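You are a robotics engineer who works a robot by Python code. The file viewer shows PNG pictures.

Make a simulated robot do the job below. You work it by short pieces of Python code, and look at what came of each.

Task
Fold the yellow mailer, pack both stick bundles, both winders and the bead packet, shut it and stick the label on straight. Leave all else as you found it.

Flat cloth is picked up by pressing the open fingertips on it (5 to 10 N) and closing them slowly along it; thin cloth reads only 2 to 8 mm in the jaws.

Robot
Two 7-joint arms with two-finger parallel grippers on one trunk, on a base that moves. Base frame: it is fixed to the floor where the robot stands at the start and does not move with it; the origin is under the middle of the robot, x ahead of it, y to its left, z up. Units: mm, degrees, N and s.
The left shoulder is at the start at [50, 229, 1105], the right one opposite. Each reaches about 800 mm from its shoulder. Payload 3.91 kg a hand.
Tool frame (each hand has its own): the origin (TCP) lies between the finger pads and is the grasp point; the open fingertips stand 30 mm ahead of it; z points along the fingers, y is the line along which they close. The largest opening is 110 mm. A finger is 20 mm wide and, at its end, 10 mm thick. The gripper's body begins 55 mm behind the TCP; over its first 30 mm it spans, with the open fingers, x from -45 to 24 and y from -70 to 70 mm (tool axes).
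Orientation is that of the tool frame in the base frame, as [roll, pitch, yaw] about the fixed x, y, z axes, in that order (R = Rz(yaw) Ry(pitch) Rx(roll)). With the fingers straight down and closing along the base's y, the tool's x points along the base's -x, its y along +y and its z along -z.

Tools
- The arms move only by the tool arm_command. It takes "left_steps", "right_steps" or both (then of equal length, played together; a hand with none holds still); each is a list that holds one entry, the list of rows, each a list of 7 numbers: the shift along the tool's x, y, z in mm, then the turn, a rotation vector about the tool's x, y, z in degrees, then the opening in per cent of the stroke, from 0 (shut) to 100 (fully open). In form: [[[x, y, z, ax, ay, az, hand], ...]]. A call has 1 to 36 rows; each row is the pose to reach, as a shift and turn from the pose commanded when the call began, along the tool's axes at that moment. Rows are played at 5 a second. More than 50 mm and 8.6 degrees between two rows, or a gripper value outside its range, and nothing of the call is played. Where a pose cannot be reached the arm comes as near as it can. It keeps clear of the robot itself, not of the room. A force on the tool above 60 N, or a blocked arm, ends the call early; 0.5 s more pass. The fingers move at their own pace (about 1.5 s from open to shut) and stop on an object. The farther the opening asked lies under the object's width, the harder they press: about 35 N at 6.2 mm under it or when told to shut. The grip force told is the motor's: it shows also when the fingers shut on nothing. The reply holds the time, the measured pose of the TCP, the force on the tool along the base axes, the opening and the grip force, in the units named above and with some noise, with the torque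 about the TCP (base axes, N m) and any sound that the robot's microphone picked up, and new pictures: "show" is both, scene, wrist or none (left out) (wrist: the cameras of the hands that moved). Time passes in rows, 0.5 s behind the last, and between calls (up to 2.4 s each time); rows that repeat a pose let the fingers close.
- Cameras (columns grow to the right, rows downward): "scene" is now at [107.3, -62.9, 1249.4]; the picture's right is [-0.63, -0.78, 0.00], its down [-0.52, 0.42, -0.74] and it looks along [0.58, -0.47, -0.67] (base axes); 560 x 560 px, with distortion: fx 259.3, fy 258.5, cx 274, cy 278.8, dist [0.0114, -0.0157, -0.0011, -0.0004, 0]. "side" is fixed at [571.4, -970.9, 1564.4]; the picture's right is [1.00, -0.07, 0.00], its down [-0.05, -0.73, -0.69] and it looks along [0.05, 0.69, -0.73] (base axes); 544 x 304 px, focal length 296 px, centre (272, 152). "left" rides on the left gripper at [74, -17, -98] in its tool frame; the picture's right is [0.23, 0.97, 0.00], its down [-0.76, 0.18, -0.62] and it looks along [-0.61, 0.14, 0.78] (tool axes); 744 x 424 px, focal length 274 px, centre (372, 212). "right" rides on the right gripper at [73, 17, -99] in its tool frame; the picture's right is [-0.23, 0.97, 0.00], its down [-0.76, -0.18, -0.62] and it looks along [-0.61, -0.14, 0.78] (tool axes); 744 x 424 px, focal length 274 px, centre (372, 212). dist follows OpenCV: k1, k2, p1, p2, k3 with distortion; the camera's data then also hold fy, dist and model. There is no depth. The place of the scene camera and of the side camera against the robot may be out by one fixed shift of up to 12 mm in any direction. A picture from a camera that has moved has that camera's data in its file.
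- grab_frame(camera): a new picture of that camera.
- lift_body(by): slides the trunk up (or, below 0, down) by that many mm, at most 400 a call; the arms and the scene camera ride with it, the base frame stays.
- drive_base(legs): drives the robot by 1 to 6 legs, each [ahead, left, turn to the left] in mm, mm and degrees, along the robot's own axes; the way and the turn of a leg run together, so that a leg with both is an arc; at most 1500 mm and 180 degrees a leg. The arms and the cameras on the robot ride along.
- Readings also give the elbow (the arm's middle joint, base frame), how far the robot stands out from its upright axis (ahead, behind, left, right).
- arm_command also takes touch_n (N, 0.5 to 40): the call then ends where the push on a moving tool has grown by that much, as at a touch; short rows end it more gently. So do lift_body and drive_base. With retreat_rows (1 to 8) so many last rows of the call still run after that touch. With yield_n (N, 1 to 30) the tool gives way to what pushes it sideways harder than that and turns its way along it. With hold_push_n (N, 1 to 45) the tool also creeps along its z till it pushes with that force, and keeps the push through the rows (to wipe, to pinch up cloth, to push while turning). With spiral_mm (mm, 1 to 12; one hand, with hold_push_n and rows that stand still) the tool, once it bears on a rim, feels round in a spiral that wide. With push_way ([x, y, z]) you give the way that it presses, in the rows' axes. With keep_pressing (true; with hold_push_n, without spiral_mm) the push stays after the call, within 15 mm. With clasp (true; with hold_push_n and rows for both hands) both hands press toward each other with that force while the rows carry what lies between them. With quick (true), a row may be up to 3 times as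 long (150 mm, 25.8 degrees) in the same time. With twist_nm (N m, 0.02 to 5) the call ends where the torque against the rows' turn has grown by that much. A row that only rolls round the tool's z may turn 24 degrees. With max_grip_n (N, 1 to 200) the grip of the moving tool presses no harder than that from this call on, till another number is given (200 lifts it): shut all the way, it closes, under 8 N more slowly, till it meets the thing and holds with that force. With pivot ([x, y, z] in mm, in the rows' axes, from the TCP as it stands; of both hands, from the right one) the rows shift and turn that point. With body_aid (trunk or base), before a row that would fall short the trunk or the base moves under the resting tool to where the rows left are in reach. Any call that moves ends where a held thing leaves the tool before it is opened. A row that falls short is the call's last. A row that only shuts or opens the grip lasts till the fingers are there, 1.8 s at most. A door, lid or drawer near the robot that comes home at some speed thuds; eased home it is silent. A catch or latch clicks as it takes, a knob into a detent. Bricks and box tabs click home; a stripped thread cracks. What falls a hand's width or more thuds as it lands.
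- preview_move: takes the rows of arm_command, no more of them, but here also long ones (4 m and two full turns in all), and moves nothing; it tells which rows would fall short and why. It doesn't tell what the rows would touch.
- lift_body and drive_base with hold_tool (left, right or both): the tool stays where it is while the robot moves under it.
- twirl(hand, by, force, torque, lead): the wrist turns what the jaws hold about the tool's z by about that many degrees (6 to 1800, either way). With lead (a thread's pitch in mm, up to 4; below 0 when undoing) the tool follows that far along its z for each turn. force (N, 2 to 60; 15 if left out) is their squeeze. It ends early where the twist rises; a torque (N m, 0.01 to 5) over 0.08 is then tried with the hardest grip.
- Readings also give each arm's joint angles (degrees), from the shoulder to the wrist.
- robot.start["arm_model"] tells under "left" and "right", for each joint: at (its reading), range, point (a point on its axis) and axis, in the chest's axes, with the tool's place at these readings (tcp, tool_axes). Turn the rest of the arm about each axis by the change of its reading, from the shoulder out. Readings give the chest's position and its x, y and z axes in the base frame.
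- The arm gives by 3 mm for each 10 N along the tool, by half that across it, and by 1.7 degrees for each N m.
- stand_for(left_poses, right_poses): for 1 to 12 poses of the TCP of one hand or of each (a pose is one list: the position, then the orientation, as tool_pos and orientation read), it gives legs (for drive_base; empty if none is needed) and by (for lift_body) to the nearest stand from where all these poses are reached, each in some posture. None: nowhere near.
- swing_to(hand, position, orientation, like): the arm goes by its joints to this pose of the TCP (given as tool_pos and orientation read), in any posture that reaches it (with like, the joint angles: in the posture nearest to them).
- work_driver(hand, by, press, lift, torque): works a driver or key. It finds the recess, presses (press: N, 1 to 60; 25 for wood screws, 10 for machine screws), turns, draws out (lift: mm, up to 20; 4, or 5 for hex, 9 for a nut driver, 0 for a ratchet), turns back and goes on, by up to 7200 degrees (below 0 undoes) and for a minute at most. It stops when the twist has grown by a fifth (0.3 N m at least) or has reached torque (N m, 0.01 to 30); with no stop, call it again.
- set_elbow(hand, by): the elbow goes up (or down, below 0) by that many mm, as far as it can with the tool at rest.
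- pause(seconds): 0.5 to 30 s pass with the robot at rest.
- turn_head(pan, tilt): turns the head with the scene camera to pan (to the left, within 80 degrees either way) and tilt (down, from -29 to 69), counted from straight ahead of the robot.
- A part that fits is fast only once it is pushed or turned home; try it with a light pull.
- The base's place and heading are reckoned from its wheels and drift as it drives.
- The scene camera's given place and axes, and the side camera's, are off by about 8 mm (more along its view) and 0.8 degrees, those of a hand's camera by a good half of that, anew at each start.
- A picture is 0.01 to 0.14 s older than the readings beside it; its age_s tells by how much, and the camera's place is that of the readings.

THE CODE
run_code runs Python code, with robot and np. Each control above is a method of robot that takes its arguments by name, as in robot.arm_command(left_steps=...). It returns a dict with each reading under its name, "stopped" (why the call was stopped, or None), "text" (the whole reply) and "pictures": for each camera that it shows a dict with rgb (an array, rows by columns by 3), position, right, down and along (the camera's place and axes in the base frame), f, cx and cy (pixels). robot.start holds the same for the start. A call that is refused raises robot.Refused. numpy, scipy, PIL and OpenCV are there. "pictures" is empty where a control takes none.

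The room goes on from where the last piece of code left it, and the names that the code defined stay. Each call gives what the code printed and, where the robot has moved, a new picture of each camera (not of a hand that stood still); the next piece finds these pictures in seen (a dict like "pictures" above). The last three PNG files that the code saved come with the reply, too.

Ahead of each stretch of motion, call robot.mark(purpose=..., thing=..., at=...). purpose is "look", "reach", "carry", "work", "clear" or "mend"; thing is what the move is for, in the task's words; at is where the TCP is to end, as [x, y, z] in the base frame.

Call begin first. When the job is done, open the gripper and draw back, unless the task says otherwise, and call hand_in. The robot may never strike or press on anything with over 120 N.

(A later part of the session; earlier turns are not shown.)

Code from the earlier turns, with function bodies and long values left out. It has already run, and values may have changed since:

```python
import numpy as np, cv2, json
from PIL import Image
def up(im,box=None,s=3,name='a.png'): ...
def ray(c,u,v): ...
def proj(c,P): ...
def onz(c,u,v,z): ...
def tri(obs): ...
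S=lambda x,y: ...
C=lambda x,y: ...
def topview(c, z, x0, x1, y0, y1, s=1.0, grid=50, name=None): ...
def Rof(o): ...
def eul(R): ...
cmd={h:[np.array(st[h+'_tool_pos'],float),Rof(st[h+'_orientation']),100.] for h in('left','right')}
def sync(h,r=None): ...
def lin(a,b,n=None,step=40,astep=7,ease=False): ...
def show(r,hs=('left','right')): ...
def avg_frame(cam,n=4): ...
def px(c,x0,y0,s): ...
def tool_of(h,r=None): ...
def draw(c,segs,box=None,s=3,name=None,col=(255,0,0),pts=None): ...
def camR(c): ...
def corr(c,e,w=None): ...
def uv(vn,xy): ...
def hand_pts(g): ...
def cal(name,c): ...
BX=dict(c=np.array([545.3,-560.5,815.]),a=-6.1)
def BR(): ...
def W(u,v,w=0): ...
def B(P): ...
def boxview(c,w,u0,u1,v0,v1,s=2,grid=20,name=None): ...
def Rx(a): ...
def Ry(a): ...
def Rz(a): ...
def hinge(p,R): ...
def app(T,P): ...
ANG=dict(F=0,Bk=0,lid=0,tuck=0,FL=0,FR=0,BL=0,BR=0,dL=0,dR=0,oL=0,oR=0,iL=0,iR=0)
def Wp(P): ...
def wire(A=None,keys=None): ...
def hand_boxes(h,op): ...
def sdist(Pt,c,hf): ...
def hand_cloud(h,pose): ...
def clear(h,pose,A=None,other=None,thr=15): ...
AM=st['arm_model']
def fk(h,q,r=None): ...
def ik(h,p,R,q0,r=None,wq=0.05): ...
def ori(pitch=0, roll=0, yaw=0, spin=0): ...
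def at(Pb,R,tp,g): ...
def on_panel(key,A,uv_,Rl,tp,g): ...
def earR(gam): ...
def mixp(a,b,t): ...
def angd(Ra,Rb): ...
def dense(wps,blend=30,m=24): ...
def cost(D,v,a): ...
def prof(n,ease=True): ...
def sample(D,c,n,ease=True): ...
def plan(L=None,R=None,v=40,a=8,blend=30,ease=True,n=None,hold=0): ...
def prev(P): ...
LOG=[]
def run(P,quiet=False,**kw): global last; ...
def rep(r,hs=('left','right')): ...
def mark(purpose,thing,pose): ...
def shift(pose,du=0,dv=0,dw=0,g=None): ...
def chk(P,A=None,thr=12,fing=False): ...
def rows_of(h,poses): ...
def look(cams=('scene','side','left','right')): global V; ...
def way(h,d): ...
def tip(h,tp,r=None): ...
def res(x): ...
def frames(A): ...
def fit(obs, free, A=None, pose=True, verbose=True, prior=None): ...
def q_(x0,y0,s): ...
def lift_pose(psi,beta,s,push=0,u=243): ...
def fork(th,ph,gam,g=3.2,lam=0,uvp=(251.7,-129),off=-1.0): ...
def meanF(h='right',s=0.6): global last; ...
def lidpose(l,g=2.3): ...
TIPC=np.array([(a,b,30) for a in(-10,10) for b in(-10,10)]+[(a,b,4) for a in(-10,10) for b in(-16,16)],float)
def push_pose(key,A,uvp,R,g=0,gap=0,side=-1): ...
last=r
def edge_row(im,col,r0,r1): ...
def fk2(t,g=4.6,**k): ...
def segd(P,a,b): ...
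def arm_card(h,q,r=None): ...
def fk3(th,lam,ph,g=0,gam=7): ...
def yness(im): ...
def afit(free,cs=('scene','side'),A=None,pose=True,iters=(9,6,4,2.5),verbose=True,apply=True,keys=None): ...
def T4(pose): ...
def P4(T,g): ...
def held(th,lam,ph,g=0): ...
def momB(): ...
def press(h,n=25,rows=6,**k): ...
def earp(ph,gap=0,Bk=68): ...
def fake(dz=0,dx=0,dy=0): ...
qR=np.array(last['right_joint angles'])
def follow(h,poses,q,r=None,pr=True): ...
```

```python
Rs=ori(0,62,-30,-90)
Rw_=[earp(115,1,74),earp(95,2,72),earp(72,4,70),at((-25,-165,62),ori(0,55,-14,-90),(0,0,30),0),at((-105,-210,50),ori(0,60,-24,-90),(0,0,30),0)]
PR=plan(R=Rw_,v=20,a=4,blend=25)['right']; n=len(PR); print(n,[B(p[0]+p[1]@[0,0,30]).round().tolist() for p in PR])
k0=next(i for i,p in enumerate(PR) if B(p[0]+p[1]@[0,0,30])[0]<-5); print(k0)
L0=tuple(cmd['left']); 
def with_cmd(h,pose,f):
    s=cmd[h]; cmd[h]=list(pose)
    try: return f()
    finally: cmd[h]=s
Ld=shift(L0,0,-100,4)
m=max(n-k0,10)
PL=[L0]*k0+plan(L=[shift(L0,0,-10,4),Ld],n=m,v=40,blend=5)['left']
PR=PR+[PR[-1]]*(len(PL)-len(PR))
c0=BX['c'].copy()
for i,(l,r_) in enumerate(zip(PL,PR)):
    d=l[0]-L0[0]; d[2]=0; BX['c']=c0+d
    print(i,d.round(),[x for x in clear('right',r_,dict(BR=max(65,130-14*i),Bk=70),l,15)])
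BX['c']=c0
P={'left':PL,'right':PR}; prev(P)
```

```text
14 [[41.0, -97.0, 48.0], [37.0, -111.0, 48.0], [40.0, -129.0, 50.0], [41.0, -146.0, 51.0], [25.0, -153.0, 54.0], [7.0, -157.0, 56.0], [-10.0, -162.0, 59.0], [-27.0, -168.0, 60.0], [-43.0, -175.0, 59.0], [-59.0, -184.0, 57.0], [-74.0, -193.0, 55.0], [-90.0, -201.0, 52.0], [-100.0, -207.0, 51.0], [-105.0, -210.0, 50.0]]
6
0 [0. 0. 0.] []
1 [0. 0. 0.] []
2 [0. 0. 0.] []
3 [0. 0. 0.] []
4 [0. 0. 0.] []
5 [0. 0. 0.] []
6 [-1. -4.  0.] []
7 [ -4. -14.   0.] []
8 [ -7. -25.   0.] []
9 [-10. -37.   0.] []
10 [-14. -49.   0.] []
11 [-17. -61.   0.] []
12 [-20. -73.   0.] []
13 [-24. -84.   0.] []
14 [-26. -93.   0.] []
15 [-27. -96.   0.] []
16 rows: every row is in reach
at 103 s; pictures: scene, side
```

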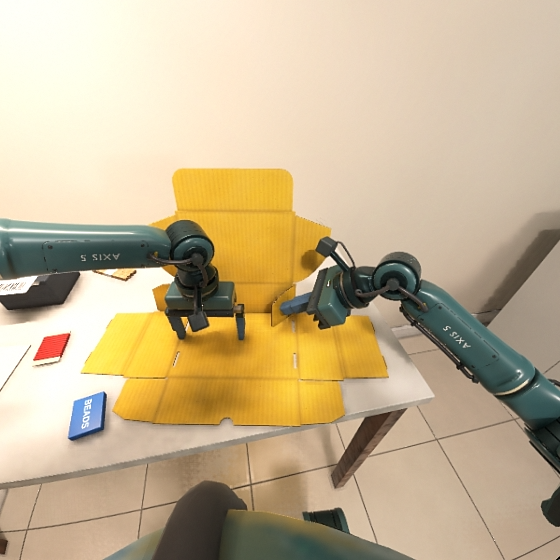

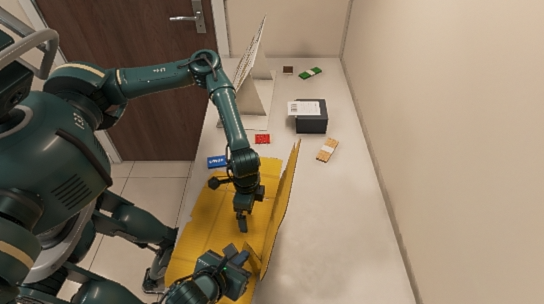

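```python
PL=[L0]+PL; PR=PR+[PR[-1]]
P={'left':PL,'right':PR}
mark('carry','yellow mailer',Ld)
pl0=tool_of('left')[0]
r=run(P)
d=tool_of('left')[0]-pl0; d[2]=0; BX['c']=BX['c']+d
look()
ANG.update(BR=65,Bk=70)
afit(['Bk','lid','BR','dR'])
draw(V['scene'],wire(),(60,140,480,460),3,'a.png'); draw(V['side'],wire(),(130,110,380,304),4,'b.png')
print(BX,ANG)
```

```text
t 106.7 stopped: None
  | left joints allow a turn about the tool's z of: [50.0, -310.0]
  | right joints allow a turn about the tool's z of: [210.0, -130.0]
  left box [ 15.1 -44.4  30.6] err [ 1.7 -0.1  9.6] 0.3 F [ 1.1  6.8 18.7] T [ 0.08 -0.05  0.04] op 109.0 gf 0.0 q [  94.    4. -107.   80.  -83.   74. -114.]
  right box [-112.1 -230.6   64.4] err [ 3.4  3.1 -0.6] 0.5 F [0.4 0.2 1. ] T [-0.    0.01  0.  ] op 0.0 gf 27.3 q [-42.  46.  23. 144. -94.  50. -41.]
shift [ 3.4 49.5] turn 0.6 {'Bk': 63.9, 'lid': -0.2, 'BR': 69.8, 'dR': -0.5} n 438 med 0.24
{'c': array([ 501.94, -598.12,  822.7 ]), 'a': np.float64(-14.98595040434384)} {'F': 0, 'Bk': np.float64(63.92794180800952), 'lid': np.float64(-0.21940182829325933), 'tuck': 0, 'FL': 0, 'FR': 0, 'BL': 0, 'BR': np.float64(69.83118231707974), 'dL': 0, 'dR': np.float64(-0.5266578626776997), 'oL': 0, 'oR': 0, 'iL': 0, 'iR': 0}
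at 107 s; pictures: scene, right, left, side, a.png, b.png
```

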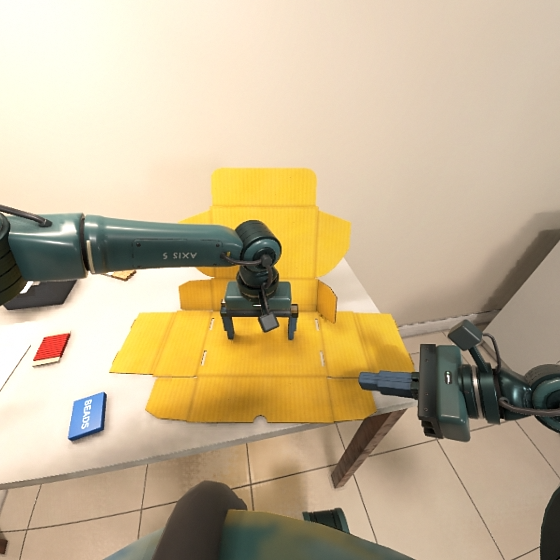

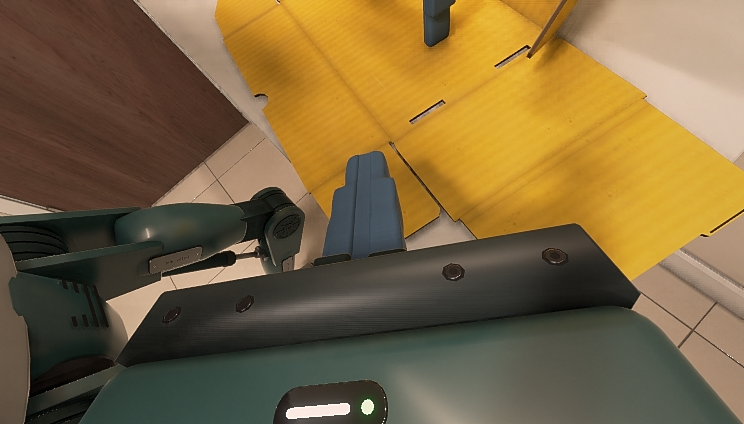

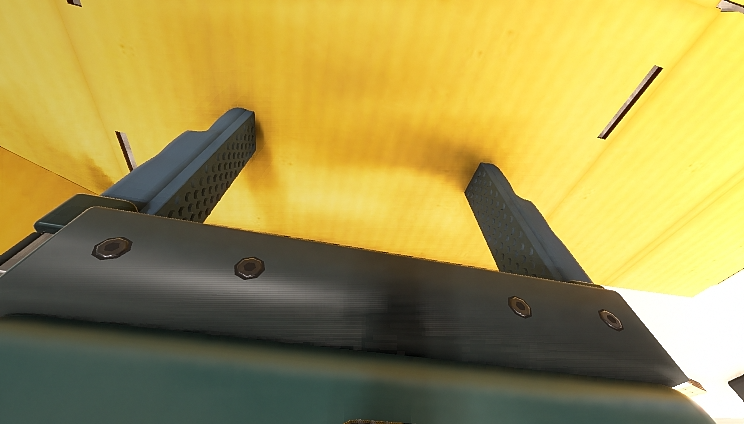

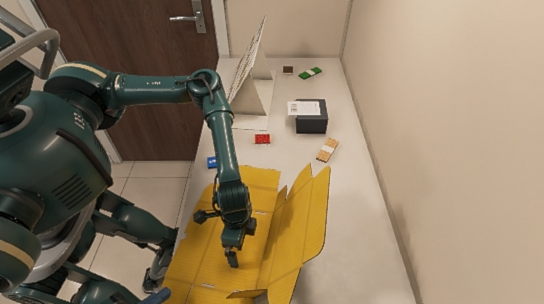

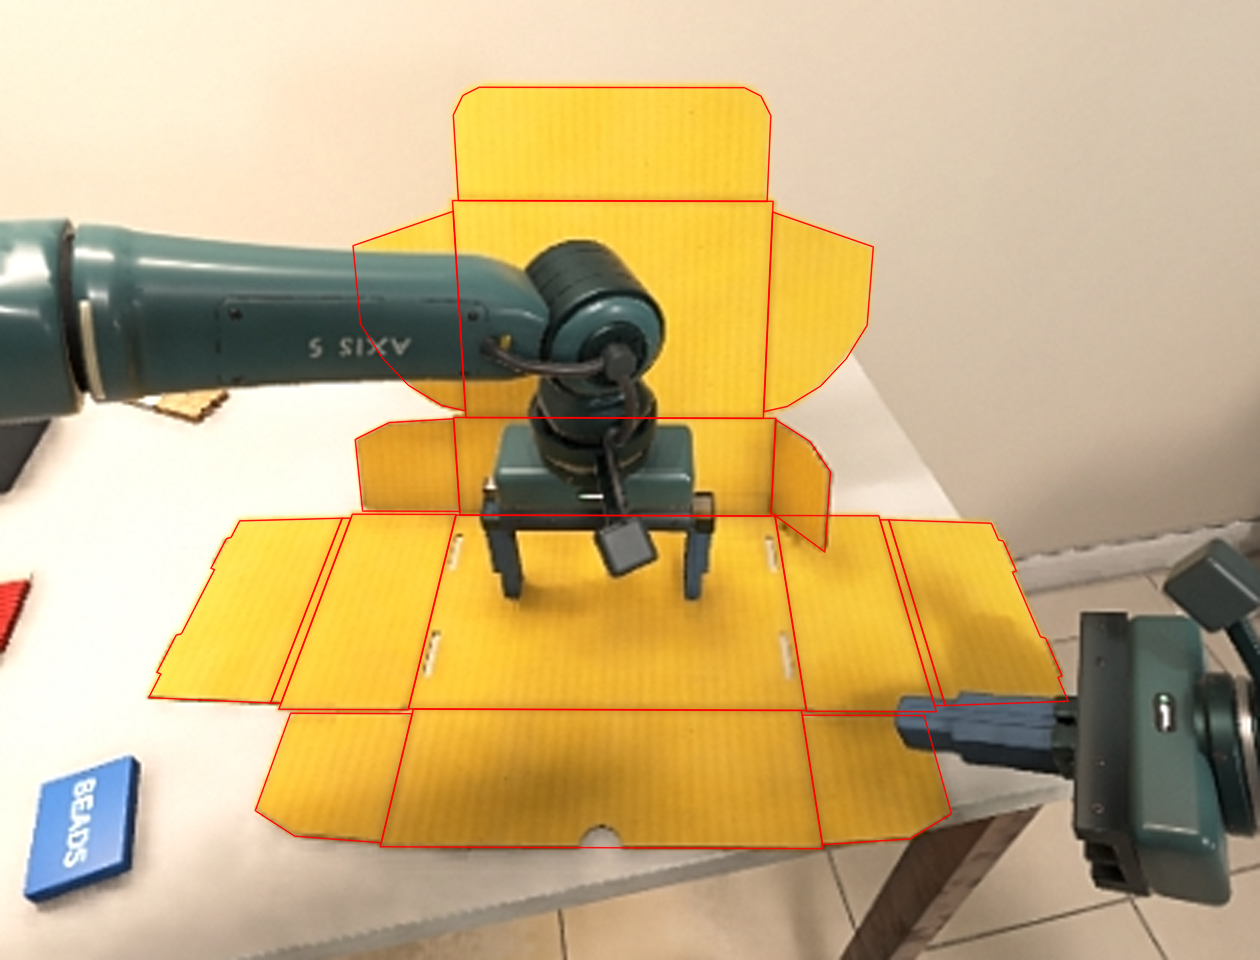

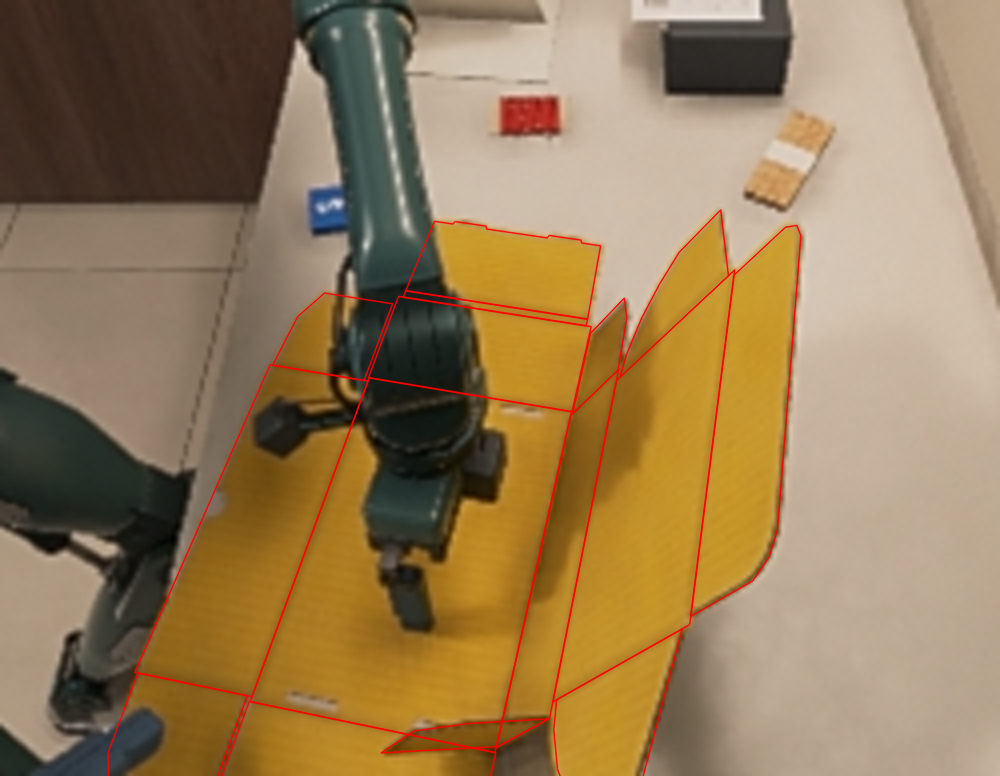

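```python
a=boxview(V['scene'],-2,-200,120,-340,20,s=3,grid=20)
b=boxview(V['right'],-2,-200,120,-340,20,s=3,grid=20)
Image.fromarray(a).save('a.png'); Image.fromarray(b).save('b.png')
print(tip('left',(0,0,30)),tip('right',(0,0,30)))
```

```text
[10.   6.1  0.6] [-108.4 -155.2   49.3]
at 107 s; pictures: a.png, b.png
```

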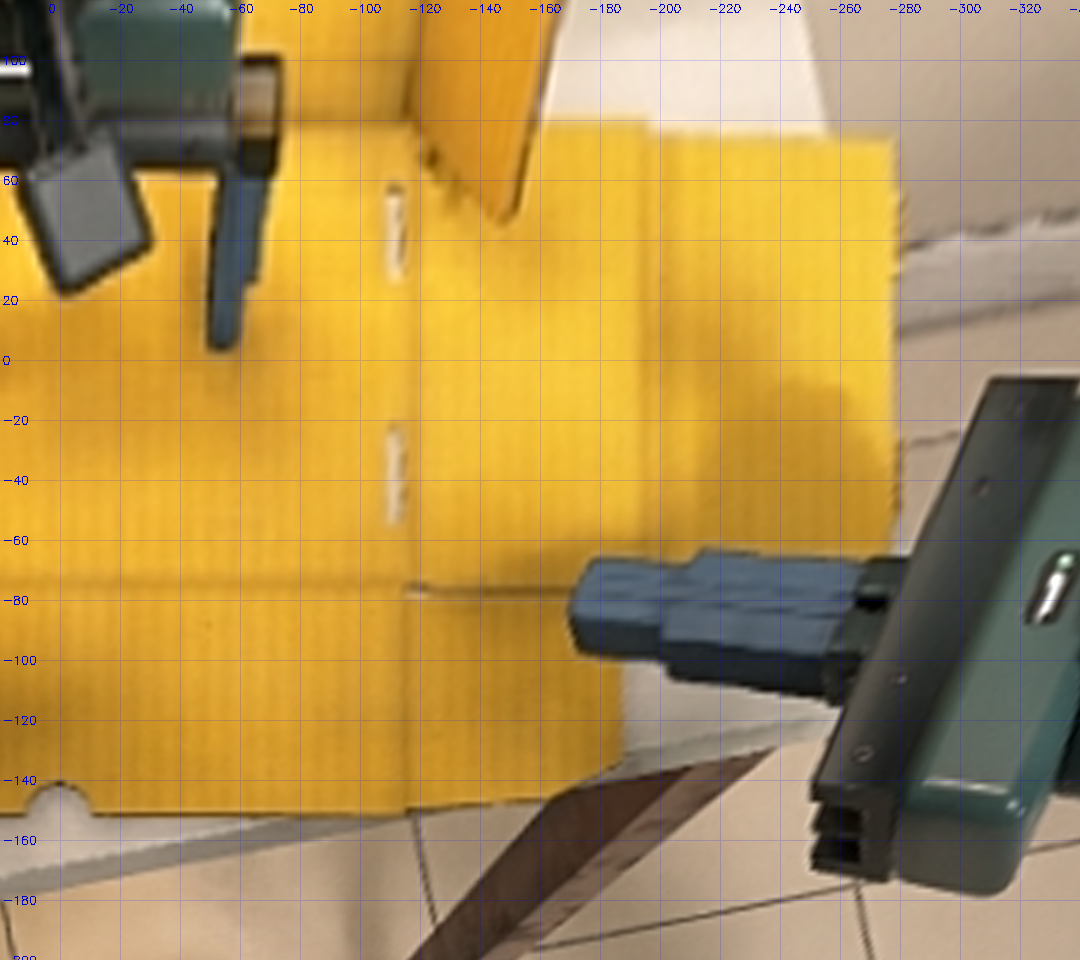

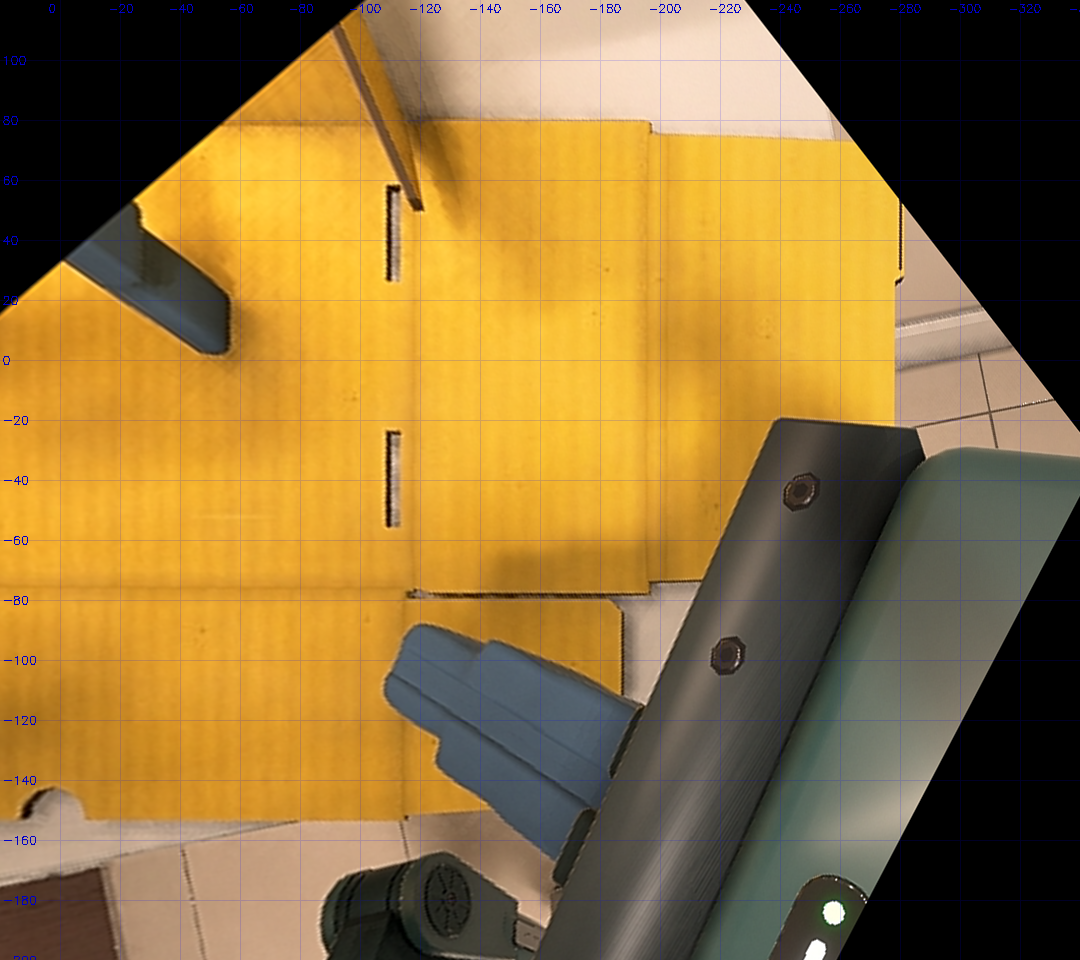

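```python
robot.mark(purpose='reach',thing='yellow mailer: front wall',at=[float(x) for x in np.round(cmd['right'][0],1)])
r=robot.lift_body(by=100,hold_tool='both'); last=r; LOG.append(r)
rep(r); print(r['chest position'],r['stopped'])
print(r['text'])
```

```text
t 108.7 stopped: None
  left box [10.3  6.  30.5] err [ 1.8 -0.2  9.5] 0.3 F [-1.7  6.7 20.6] T [ 0.11 -0.09  0.03] op 109.0 gf 0.0 q [  84.    0. -114.   73.  -89.   66. -116.]
  right box [-119.1 -179.7   65.8] err [3.4 2.2 0.8] 0.5 F [-0.2 -0.3  0.5] T [ 0.02 -0.01 -0.01] op 0.0 gf 27.1 q [-40.  40.   9. 130. -96.  44. -60.]
[70.1, -505.5, 1206.3] None
time: 108.7
left_tool_pos: [513.4, -595.0, 853.2]
left_orientation: [180.0, -0.4, 164.8]
left_wrist_force: [0.1, 6.9, 20.6]
left_ft_torque: [0.08, -0.11, 0.03]
left_opening: 109.0
left_gripper_force: 0.0
left_joint angles: [83.8, 0.0, -113.5, 72.8, -88.7, 66.0, -116.0]
left_elbow: [447.3, -331.5, 1166.1]
right_tool_pos: [340.4, -740.9, 888.5]
right_orientation: [179.9, -59.8, 50.9]
right_wrist_force: [-0.3, -0.2, 0.5]
right_ft_torque: [0.02, -0.02, -0.01]
right_opening: 0.0
right_gripper_force: 27.1
right_joint angles: [-40.3, 40.5, 8.8, 130.2, -95.6, 44.1, -59.5]
right_elbow: [-57.9, -930.2, 1014.4]
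trunk travel left (down, up): [-428.0, 75.0]
robot x, y, heading: [75.1, -506.5, -5.5]
stands out: [498.0, 295.0, 295.0, 503.0]
chest position: [70.1, -505.5, 1206.3]
chest axes: [[0.9955, -0.0951, 0.0015], [0.0951, 0.9955, -0.0008], [-0.0014, 0.001, 1.0]]
head pan, tilt: [-9.9, 42.0]
at 109 s; pictures: scene, side
```

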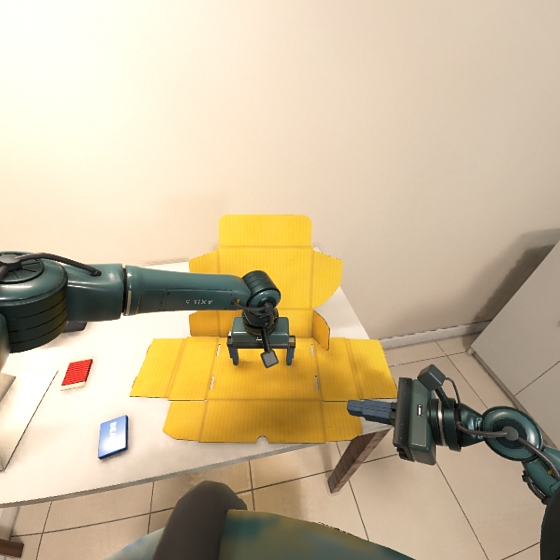

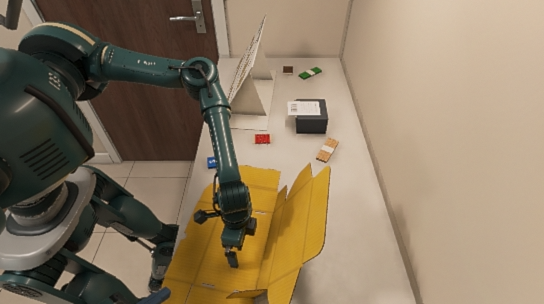

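```python
FU=np.array([10,10,30.])
print((BR().T@Rs).round(2))
pre=at((-188,-100,-10),Rs,FU,0)
PR=plan(R=[at((-180,-120,48),Rs,FU,0),pre],v=26,a=5,blend=35)['right']; n=len(PR)
Ld=shift(tuple(cmd['left']),-26,0,-2)
PL=plan(L=[Ld],n=n)['left']
P={'left':PL,'right':PR}; chk({'right':PR},thr=8,fing=True); t=prev(P)
if 'every row' in t:
    mark('reach','yellow mailer: front wall',pre)
    r=run(P); look()
    BX['c']=BX['c']+BR()@[-13,0,0]
    afit(['Bk','lid','BR','dR'])
    draw(V['scene'],wire(),(100,200,440,480),3,'a.png')
    b=boxview(V['right'],-2,-220,-60,-200,20,s=4,grid=20,name='b.png')
    print(tip('left',(0,0,30)),tip('right',FU))
```

```text
[[ 0.24  0.86  0.45]
 [ 0.4  -0.51  0.76]
 [ 0.88  0.   -0.47]]
  row 5 right ['body/table 5']
  row 6 right ['body/table -11']
  row 7 right ['body/table -17']
8 rows: every row is in reach
t 111.4 stopped: None
  | left joints allow a turn about the tool's z of: [60.0, -280.0]
  | right joints allow a turn about the tool's z of: [10.0, -50.0]
  left box [-11.5   4.3  29.8] err [ 6.  -1.9 10.8] 0.8 F [ 8.9  0.3 21.3] T [ 0.17 -0.18 -0.01] op 108.9 gf 0.0 q [  85.    2. -114.   80.  -91.   65. -110.]
  right box [-210.5 -117.1   -5.4] err [ 2.   4.7 -0.7] 0.4 F [0.4 0.5 0.6] T [ 0.   -0.01  0.  ] op 0.0 gf 27.6 q [ -52.   26.   -7.  128. -106.   28.  -75.]
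shift [ 0.7 -1.8] turn -0.0 {'Bk': 63.5, 'lid': -0.0, 'BR': 69.6, 'dR': -0.8} n 430 med 0.23
[ 1.   6.1 -0.2] [-173.9  -93.4  -10.6]
at 111 s; pictures: scene, right, left, side, a.png, b.png
```

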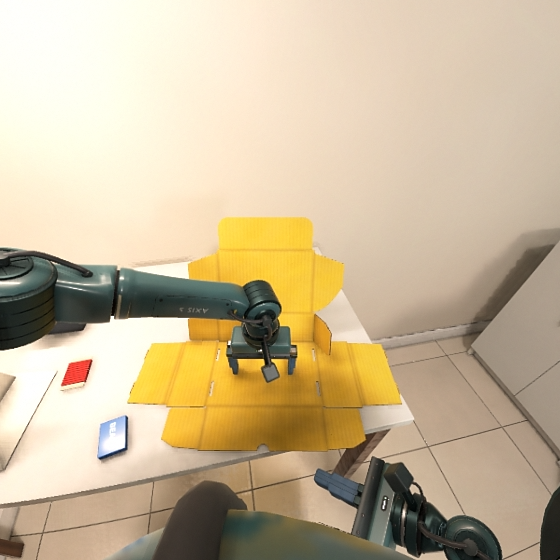

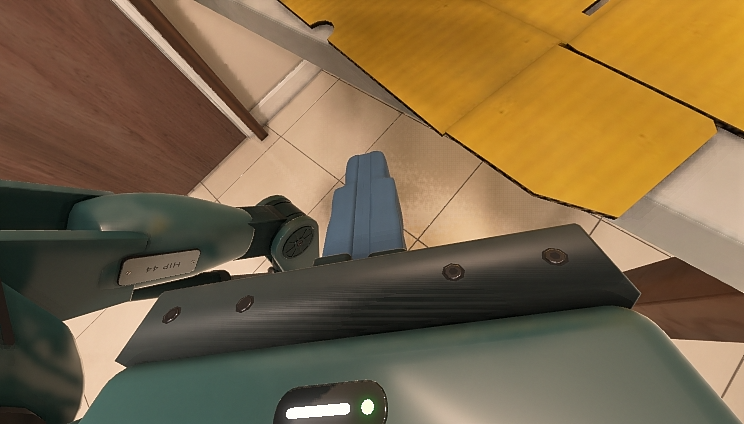

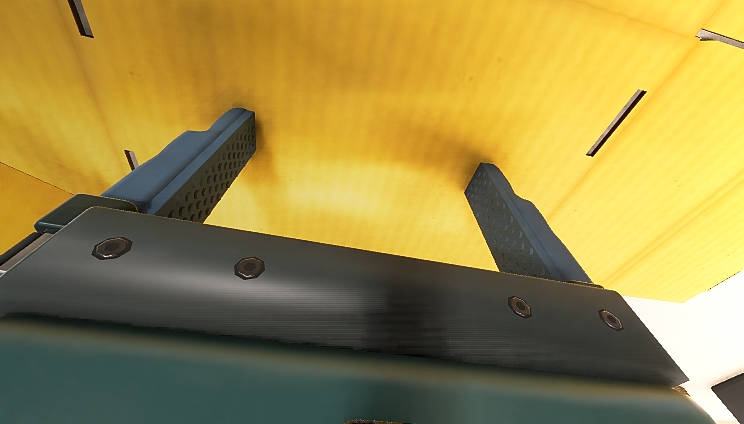

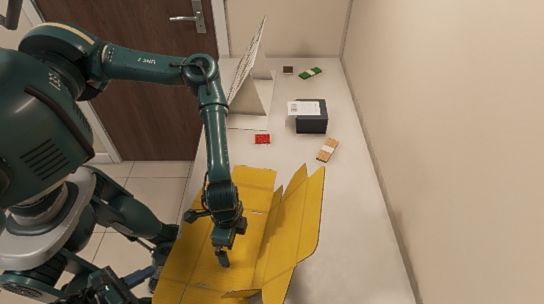

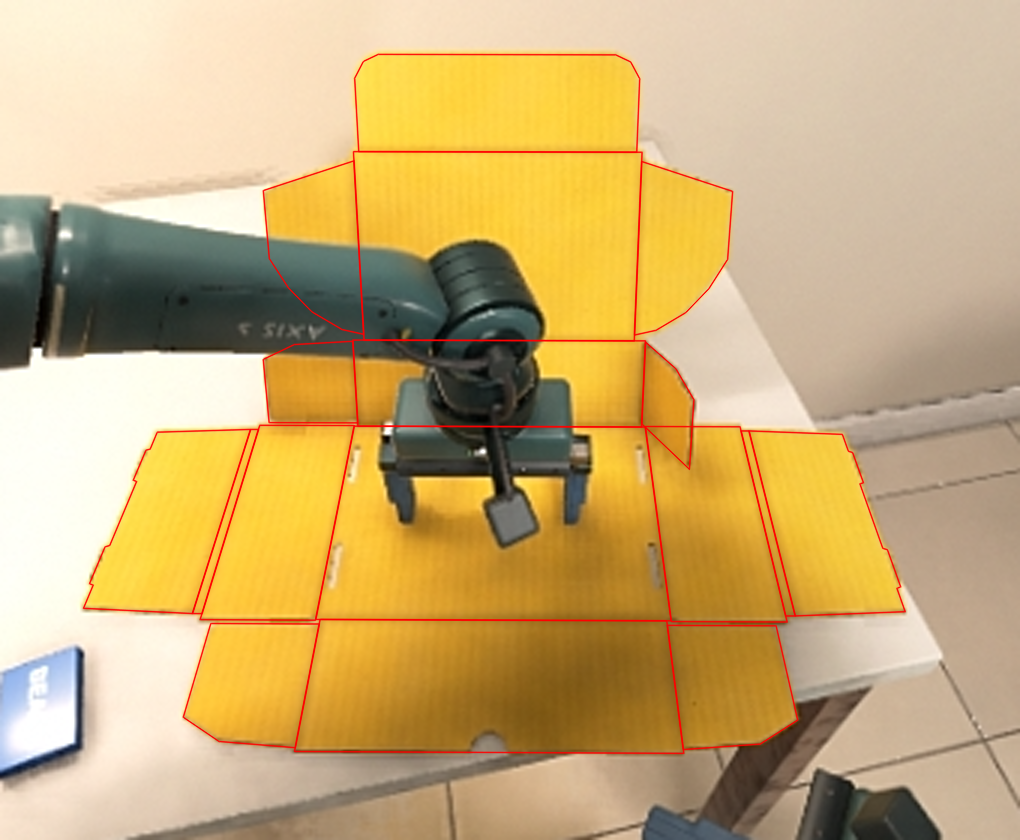

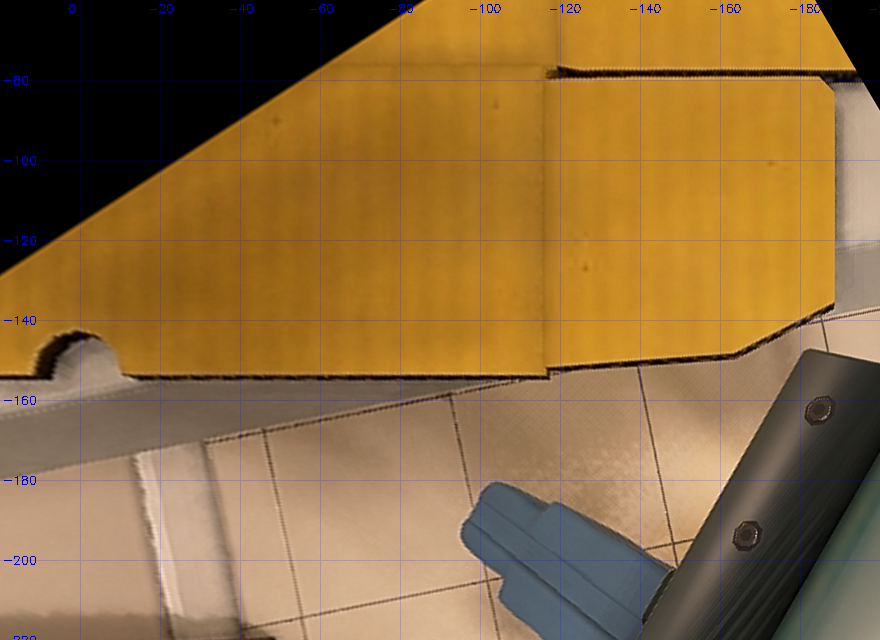

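```python
def Fedge(th,v=-108,R=None,back=18):
    T=frames({**ANG,'F':th})['F']; Pp=app(T,(-152.4,v,-3))[0]
    return at(Pp,Rs if R is None else R,(10,10,30-back),0)
Rs2=ori(0,55,-32,-90)
def Fp(th,gap=0,v=-98,u=-134): return push_pose('F',dict(F=th),(u,v),Rs2,gap=gap)
def earF(ph,gap=0,F=70): return push_pose('FR',dict(FR=ph,F=F),(np.interp(ph,[0,60,130],[-120,-116,-112]),-167),ori(0,54,np.interp(ph,[0,130],[-28,14]),-90),gap=gap)
ths=[2,10,22,35,48,62,80,100,115,127,110,90,72]
wp=[at((-144,-99,-11),Rs,FU,0),Fedge(10,-112,back=20),Fedge(22,-110,back=20),Fedge(35,-110,mixp((0,Rs,0),(0,Rs2,0),.5)[1] if 0 else Rs,20),Fedge(48,-110,Rs2,20),Fp(62),Fp(80),Fp(100),Fp(115),Fp(127),Fp(110,1),Fp(90,3),Fp(72,8),earF(0,12)]
for th,p in zip(ths+[70],wp):
    print(th,B(p[0]+p[1]@[0,0,30]).round(),[x for x in clear('right',p,dict(F=th),tuple(cmd['left']),12)])
follow('right',wp,np.array(last['right_joint angles']));
```

```text
2 [-155.  -98.  -20.] ['f+1/F 4', 'f+1/FR 5', 'g+1/FR 1', 'body/table -18']
10 [-154.  -96.   -8.] ['f+1/F 3', 'g+1/F 3', 'f+1/FR 4', 'g+1/FR 1', 'body/table -6']
22 [-150.  -94.    7.] ['f+1/F 3', 'g+1/F 2', 'g+1/FR 1', 'body/table 9']
35 [-142.  -94.   23.] ['f+1/F 3', 'g+1/F 2', 'g+1/FR 2']
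48 [-132.  -96.   35.] ['f+1/F 3', 'g+1/F 2', 'g+1/FR 2']
62 [-120.  -98.   42.] ['f+1/F 5', 'g+1/FR 4']
80 [-102.  -98.   54.] ['f+1/F 4']
100 [-79. -98.  59.] ['f+1/F 3']
115 [-63. -98.  57.] ['f+1/F 3']
127 [-52. -98.  53.] ['f+1/F 4', 'hands 39']
110 [-68. -98.  58.] ['f+1/F 4']
90 [-94. -98.  58.] []
72 [-118.  -98.   47.] []
70 [-119. -167.   31.] []
[-168. -121.   -6.] [ -46.   26.   -6.  126. -107.   31.  -70.] 0.0 elbow [-102. -853.  999.] 
[-167. -119.    6.] [ -47.   26.   -5.  128. -110.   33.  -67.] 0.0 elbow [-104. -851.  999.] 
[-163. -117.   22.] [ -47.   25.   -4.  131. -113.   35.  -63.] 0.0 elbow [-105. -848.  998.] 
[-156. -117.   37.] [ -46.   25.   -2.  134. -116.   38.  -58.] 0.0 elbow [-102. -848.  995.] 
[-145. -117.   52.] [ -42.   20.   -1.  139. -131.   51.  -44.] 0.1 elbow [ -91. -826.  976.] 
[-133. -119.   59.] [ -39.   21.    0.  139. -130.   53.  -42.] 0.0 elbow [ -79. -831.  968.] 
[-115. -119.   71.] [ -35.   21.    1.  139. -130.   57.  -39.] 0.0 elbow [ -59. -836.  957.] 
[ -92. -119.   76.] [ -29.   22.    1.  137. -129.   59.  -37.] 0.0 elbow [ -34. -841.  945.] 
[ -76. -119.   74.] [ -25.   22.    0.  135. -128.   60.  -36.] 0.0 elbow [ -17. -844.  938.] 
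[ -65. -119.   71.] [ -23.   22.   -0.  133. -128.   60.  -37.] 0.0 elbow [  -7. -845.  934.] 
[ -81. -119.   75.] [ -26.   22.    0.  136. -129.   60.  -37.] 0.0 elbow [ -23. -843.  940.] 
[-107. -119.   75.] [ -32.   22.    1.  139. -130.   58.  -38.] 0.0 elbow [ -50. -838.  952.] 
[-131. -119.   64.] [ -38.   21.    0.  140. -130.   54.  -41.] 0.0 elbow [ -76. -832.  967.] 
[-131. -188.   48.] [ -44.   27.   14.  134. -108.   55.  -57.] 0.1 elbow [ -90. -866.  995.]
at 111 s; pictures: none, as the robot has not moved
```

```python
P=plan(R=wp,v=17,a=4,blend=6); t=prev(P)
print([B(p[0]+p[1]@FU).round().tolist() for p in P['right'][:6]])
if 'every row' in t:
    mark('work','yellow mailer: front wall',wp[-1])
    r=run(P); look()
    ANG.update(F=68)
    afit(['Bk','lid','BR','dR','F','FR','FL'])
    draw(V['scene'],wire(),(100,200,440,480),3,'a.png'); draw(V['right'],wire(),None,1.5,'b.png')
    print(tip('left',(0,0,30)),tip('right',(0,0,30)))
```

```text
21 rows: every row is in reach
[[-169.0, -98.0, -10.0], [-156.0, -99.0, -11.0], [-143.0, -98.0, -4.0], [-140.0, -95.0, 12.0], [-133.0, -95.0, 28.0], [-127.0, -95.0, 37.0]]
t 116.1 stopped: None
  | right joints allow a turn about the tool's z of: [210.0, -190.0]
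  left box [ 0.3  6.4 29.8] err [ 5.5 -1.6 10.8] 0.8 F [ 7.6  1.9 22.2] T [ 0.11 -0.18  0.04] op 109.0 gf 0.0 
  right box [-129.  -187.8   50.2] err [1.5 0.7 1.8] 0.1 F [-0.1 -0.9  0.7] T [-0.    0.01 -0.01] op 0.0 gf 27.0 q [ -45.   32.   12.  134. -107.   49.  -55.]
shift [1.5 0.4] turn 0.61 {'Bk': 64.1, 'lid': -0.6, 'BR': 69.5, 'dR': 0.1, 'F': 19.9, 'FR': 21.4, 'FL': 113.4} n 386 med 0.28
[-1.   5.9 -0.2] [-120.9 -165.5   32.6]
at 116 s; pictures: scene, right, side, a.png, b.png
```

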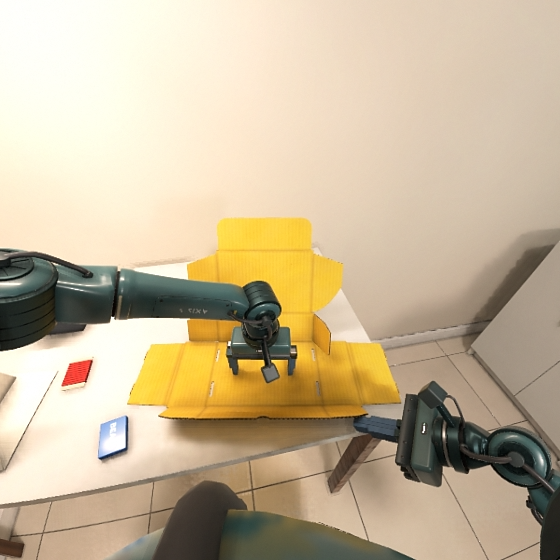

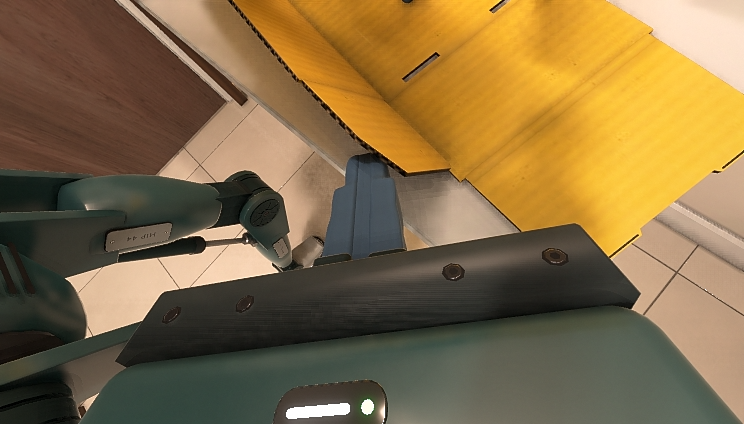

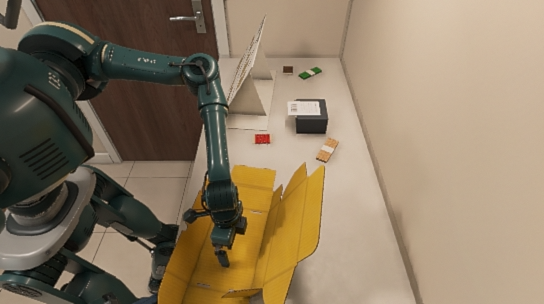

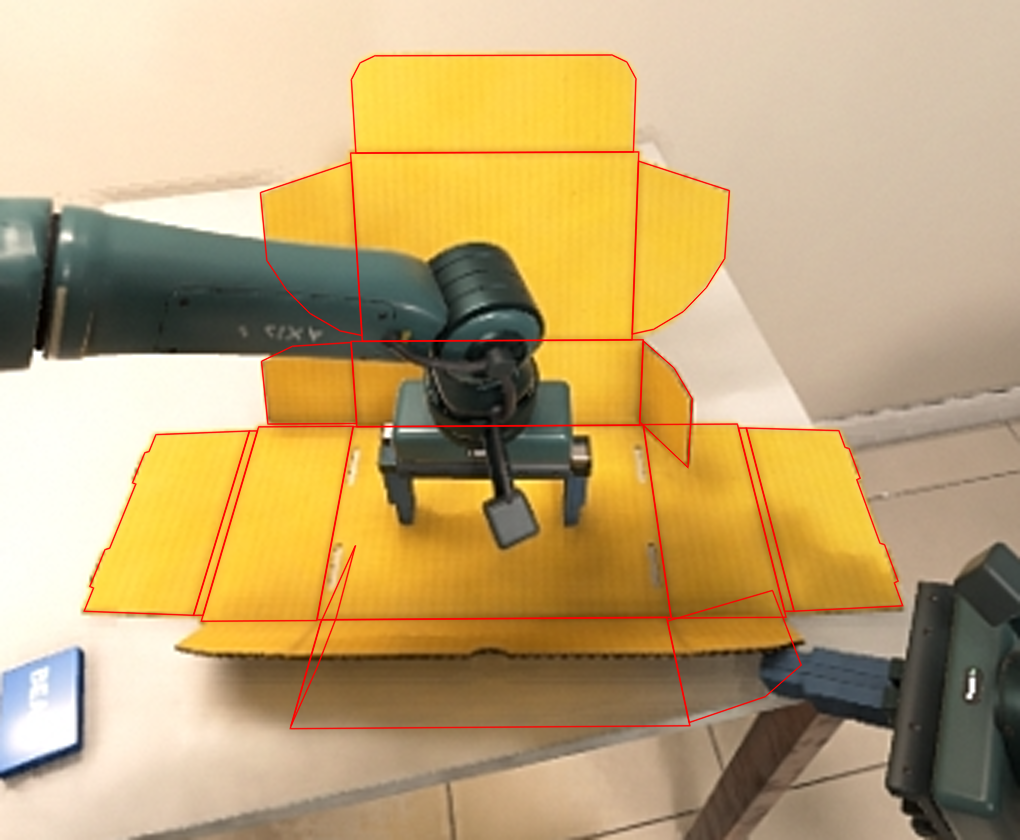

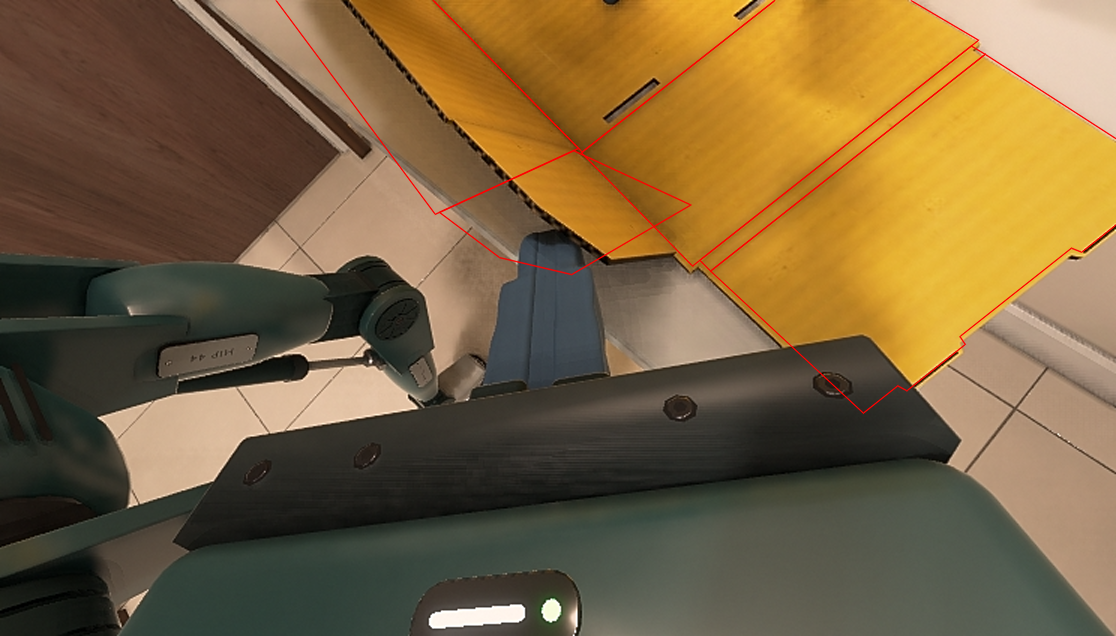

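```python
qs=q_(100,200,3); qr=q_(0,0,1.5)
ANG.update(F=68,FR=0,FL=0)
obs=[(V['scene'],'FL',(-134.7,186.8),qs(176,647)),(V['scene'],'FR',(-134.7,-186.8),qs(803,642)),(V['right'],'F',(-152.4,-115),qr(453,121)),(V['right'],'FR',(-134.7,-186.8),qr(610,258))]
bx,an=fit(obs,['F','FR','FL'],pose=False); ANG.update(an)
afit(['Bk','lid','BR','dR'],keys=['base','oL','oR','iL','iR','Bk','lid','tuck','dL','dR','BL','BR'],iters=(4,2.5))
draw(V['scene'],wire(),(100,200,440,480),3,'a.png'); draw(V['right'],wire(),None,1.5,'b.png')
```

```text
shift [ 0. -0.] turn 0.0 {'F': np.float64(52.0), 'FR': np.float64(2.3), 'FL': np.float64(1.5)} res [0.4 0.6 5.9 0.4]
shift [-0.1  0. ] turn -0.0 {'Bk': 64.1, 'lid': -0.5, 'BR': 69.5, 'dR': 0.1} n 345 med 0.23
at 116 s; pictures: a.png, b.png
```

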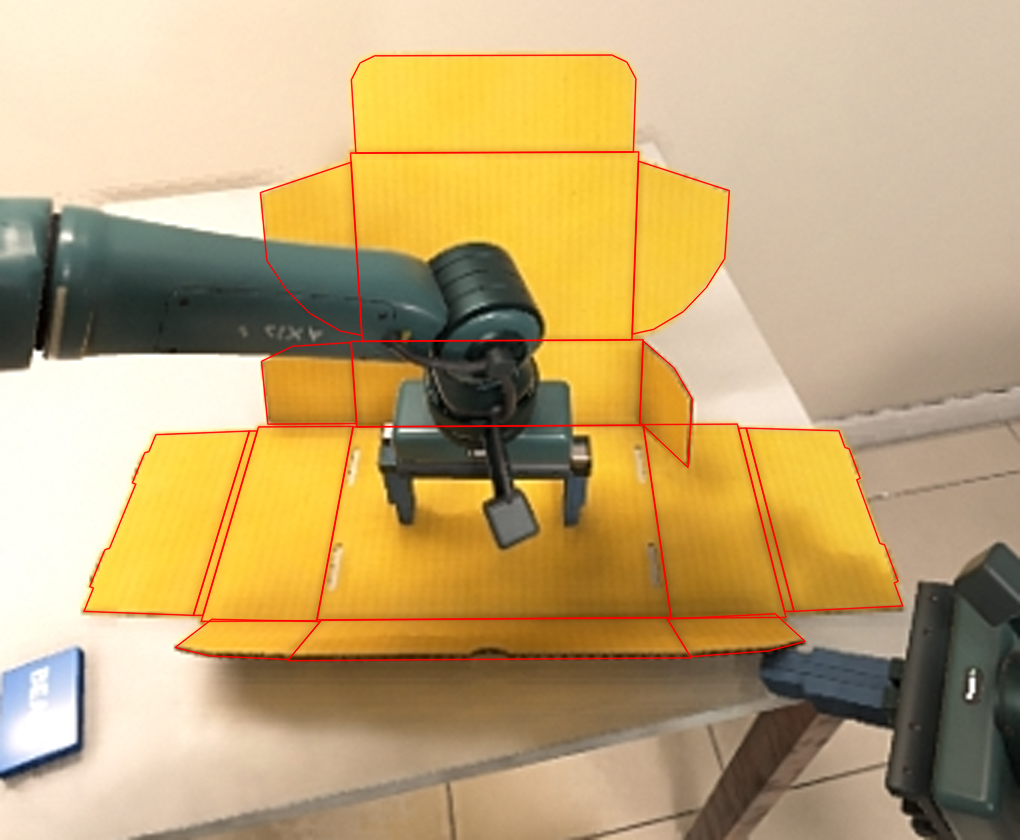

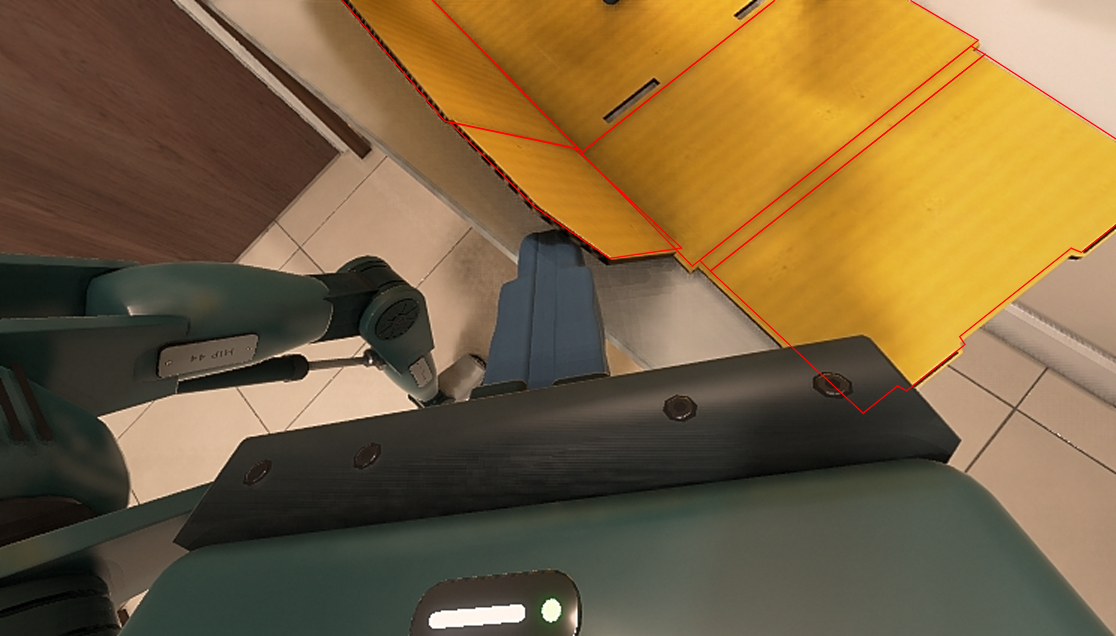

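```python
wp=[Fp(56,1,v=-125),Fp(66),Fp(85),Fp(105),Fp(122),Fp(134)]
P=plan(R=wp,v=17,a=4,blend=8); t=prev(P); chk(P,A=lambda s:dict(F=52+82*max(0,(s-0.35)/0.65)))
if 'every row' in t:
    mark('work','yellow mailer: front wall',wp[-1])
    r=run(P); look()
    print(tip('right',(0,0,30)))
    ANG.update(F=134)
    draw(V['scene'],wire(),(100,200,440,480),3,'a.png'); draw(V['right'],wire(),None,1.5,'b.png')
```

```text
11 rows: every row is in reach
  row 9 right ['hands 37']
  row 10 right ['hands 36']
t 118.7 stopped: None
  | right joints allow a turn about the tool's z of: [90.0, -210.0]
  left box [-1.2  5.9 29.8] err [ 5.4 -1.7 10.8] 0.9 F [ 7.4  1.5 21.2] T [ 0.16 -0.18  0.03] op 109.0 gf 0.1 
  right box [ -58.2 -116.4   68.5] err [0.6 2.3 1.2] 0.3 F [-4.4 -0.  -0.6] T [-0.02  0.14  0.07] op 0.0 gf 27.3 q [ -21.   23.   -2.  130. -128.   60.  -36.]
[-45.  -95.7  51.3]
at 119 s; pictures: scene, right, side, a.png, b.png
```

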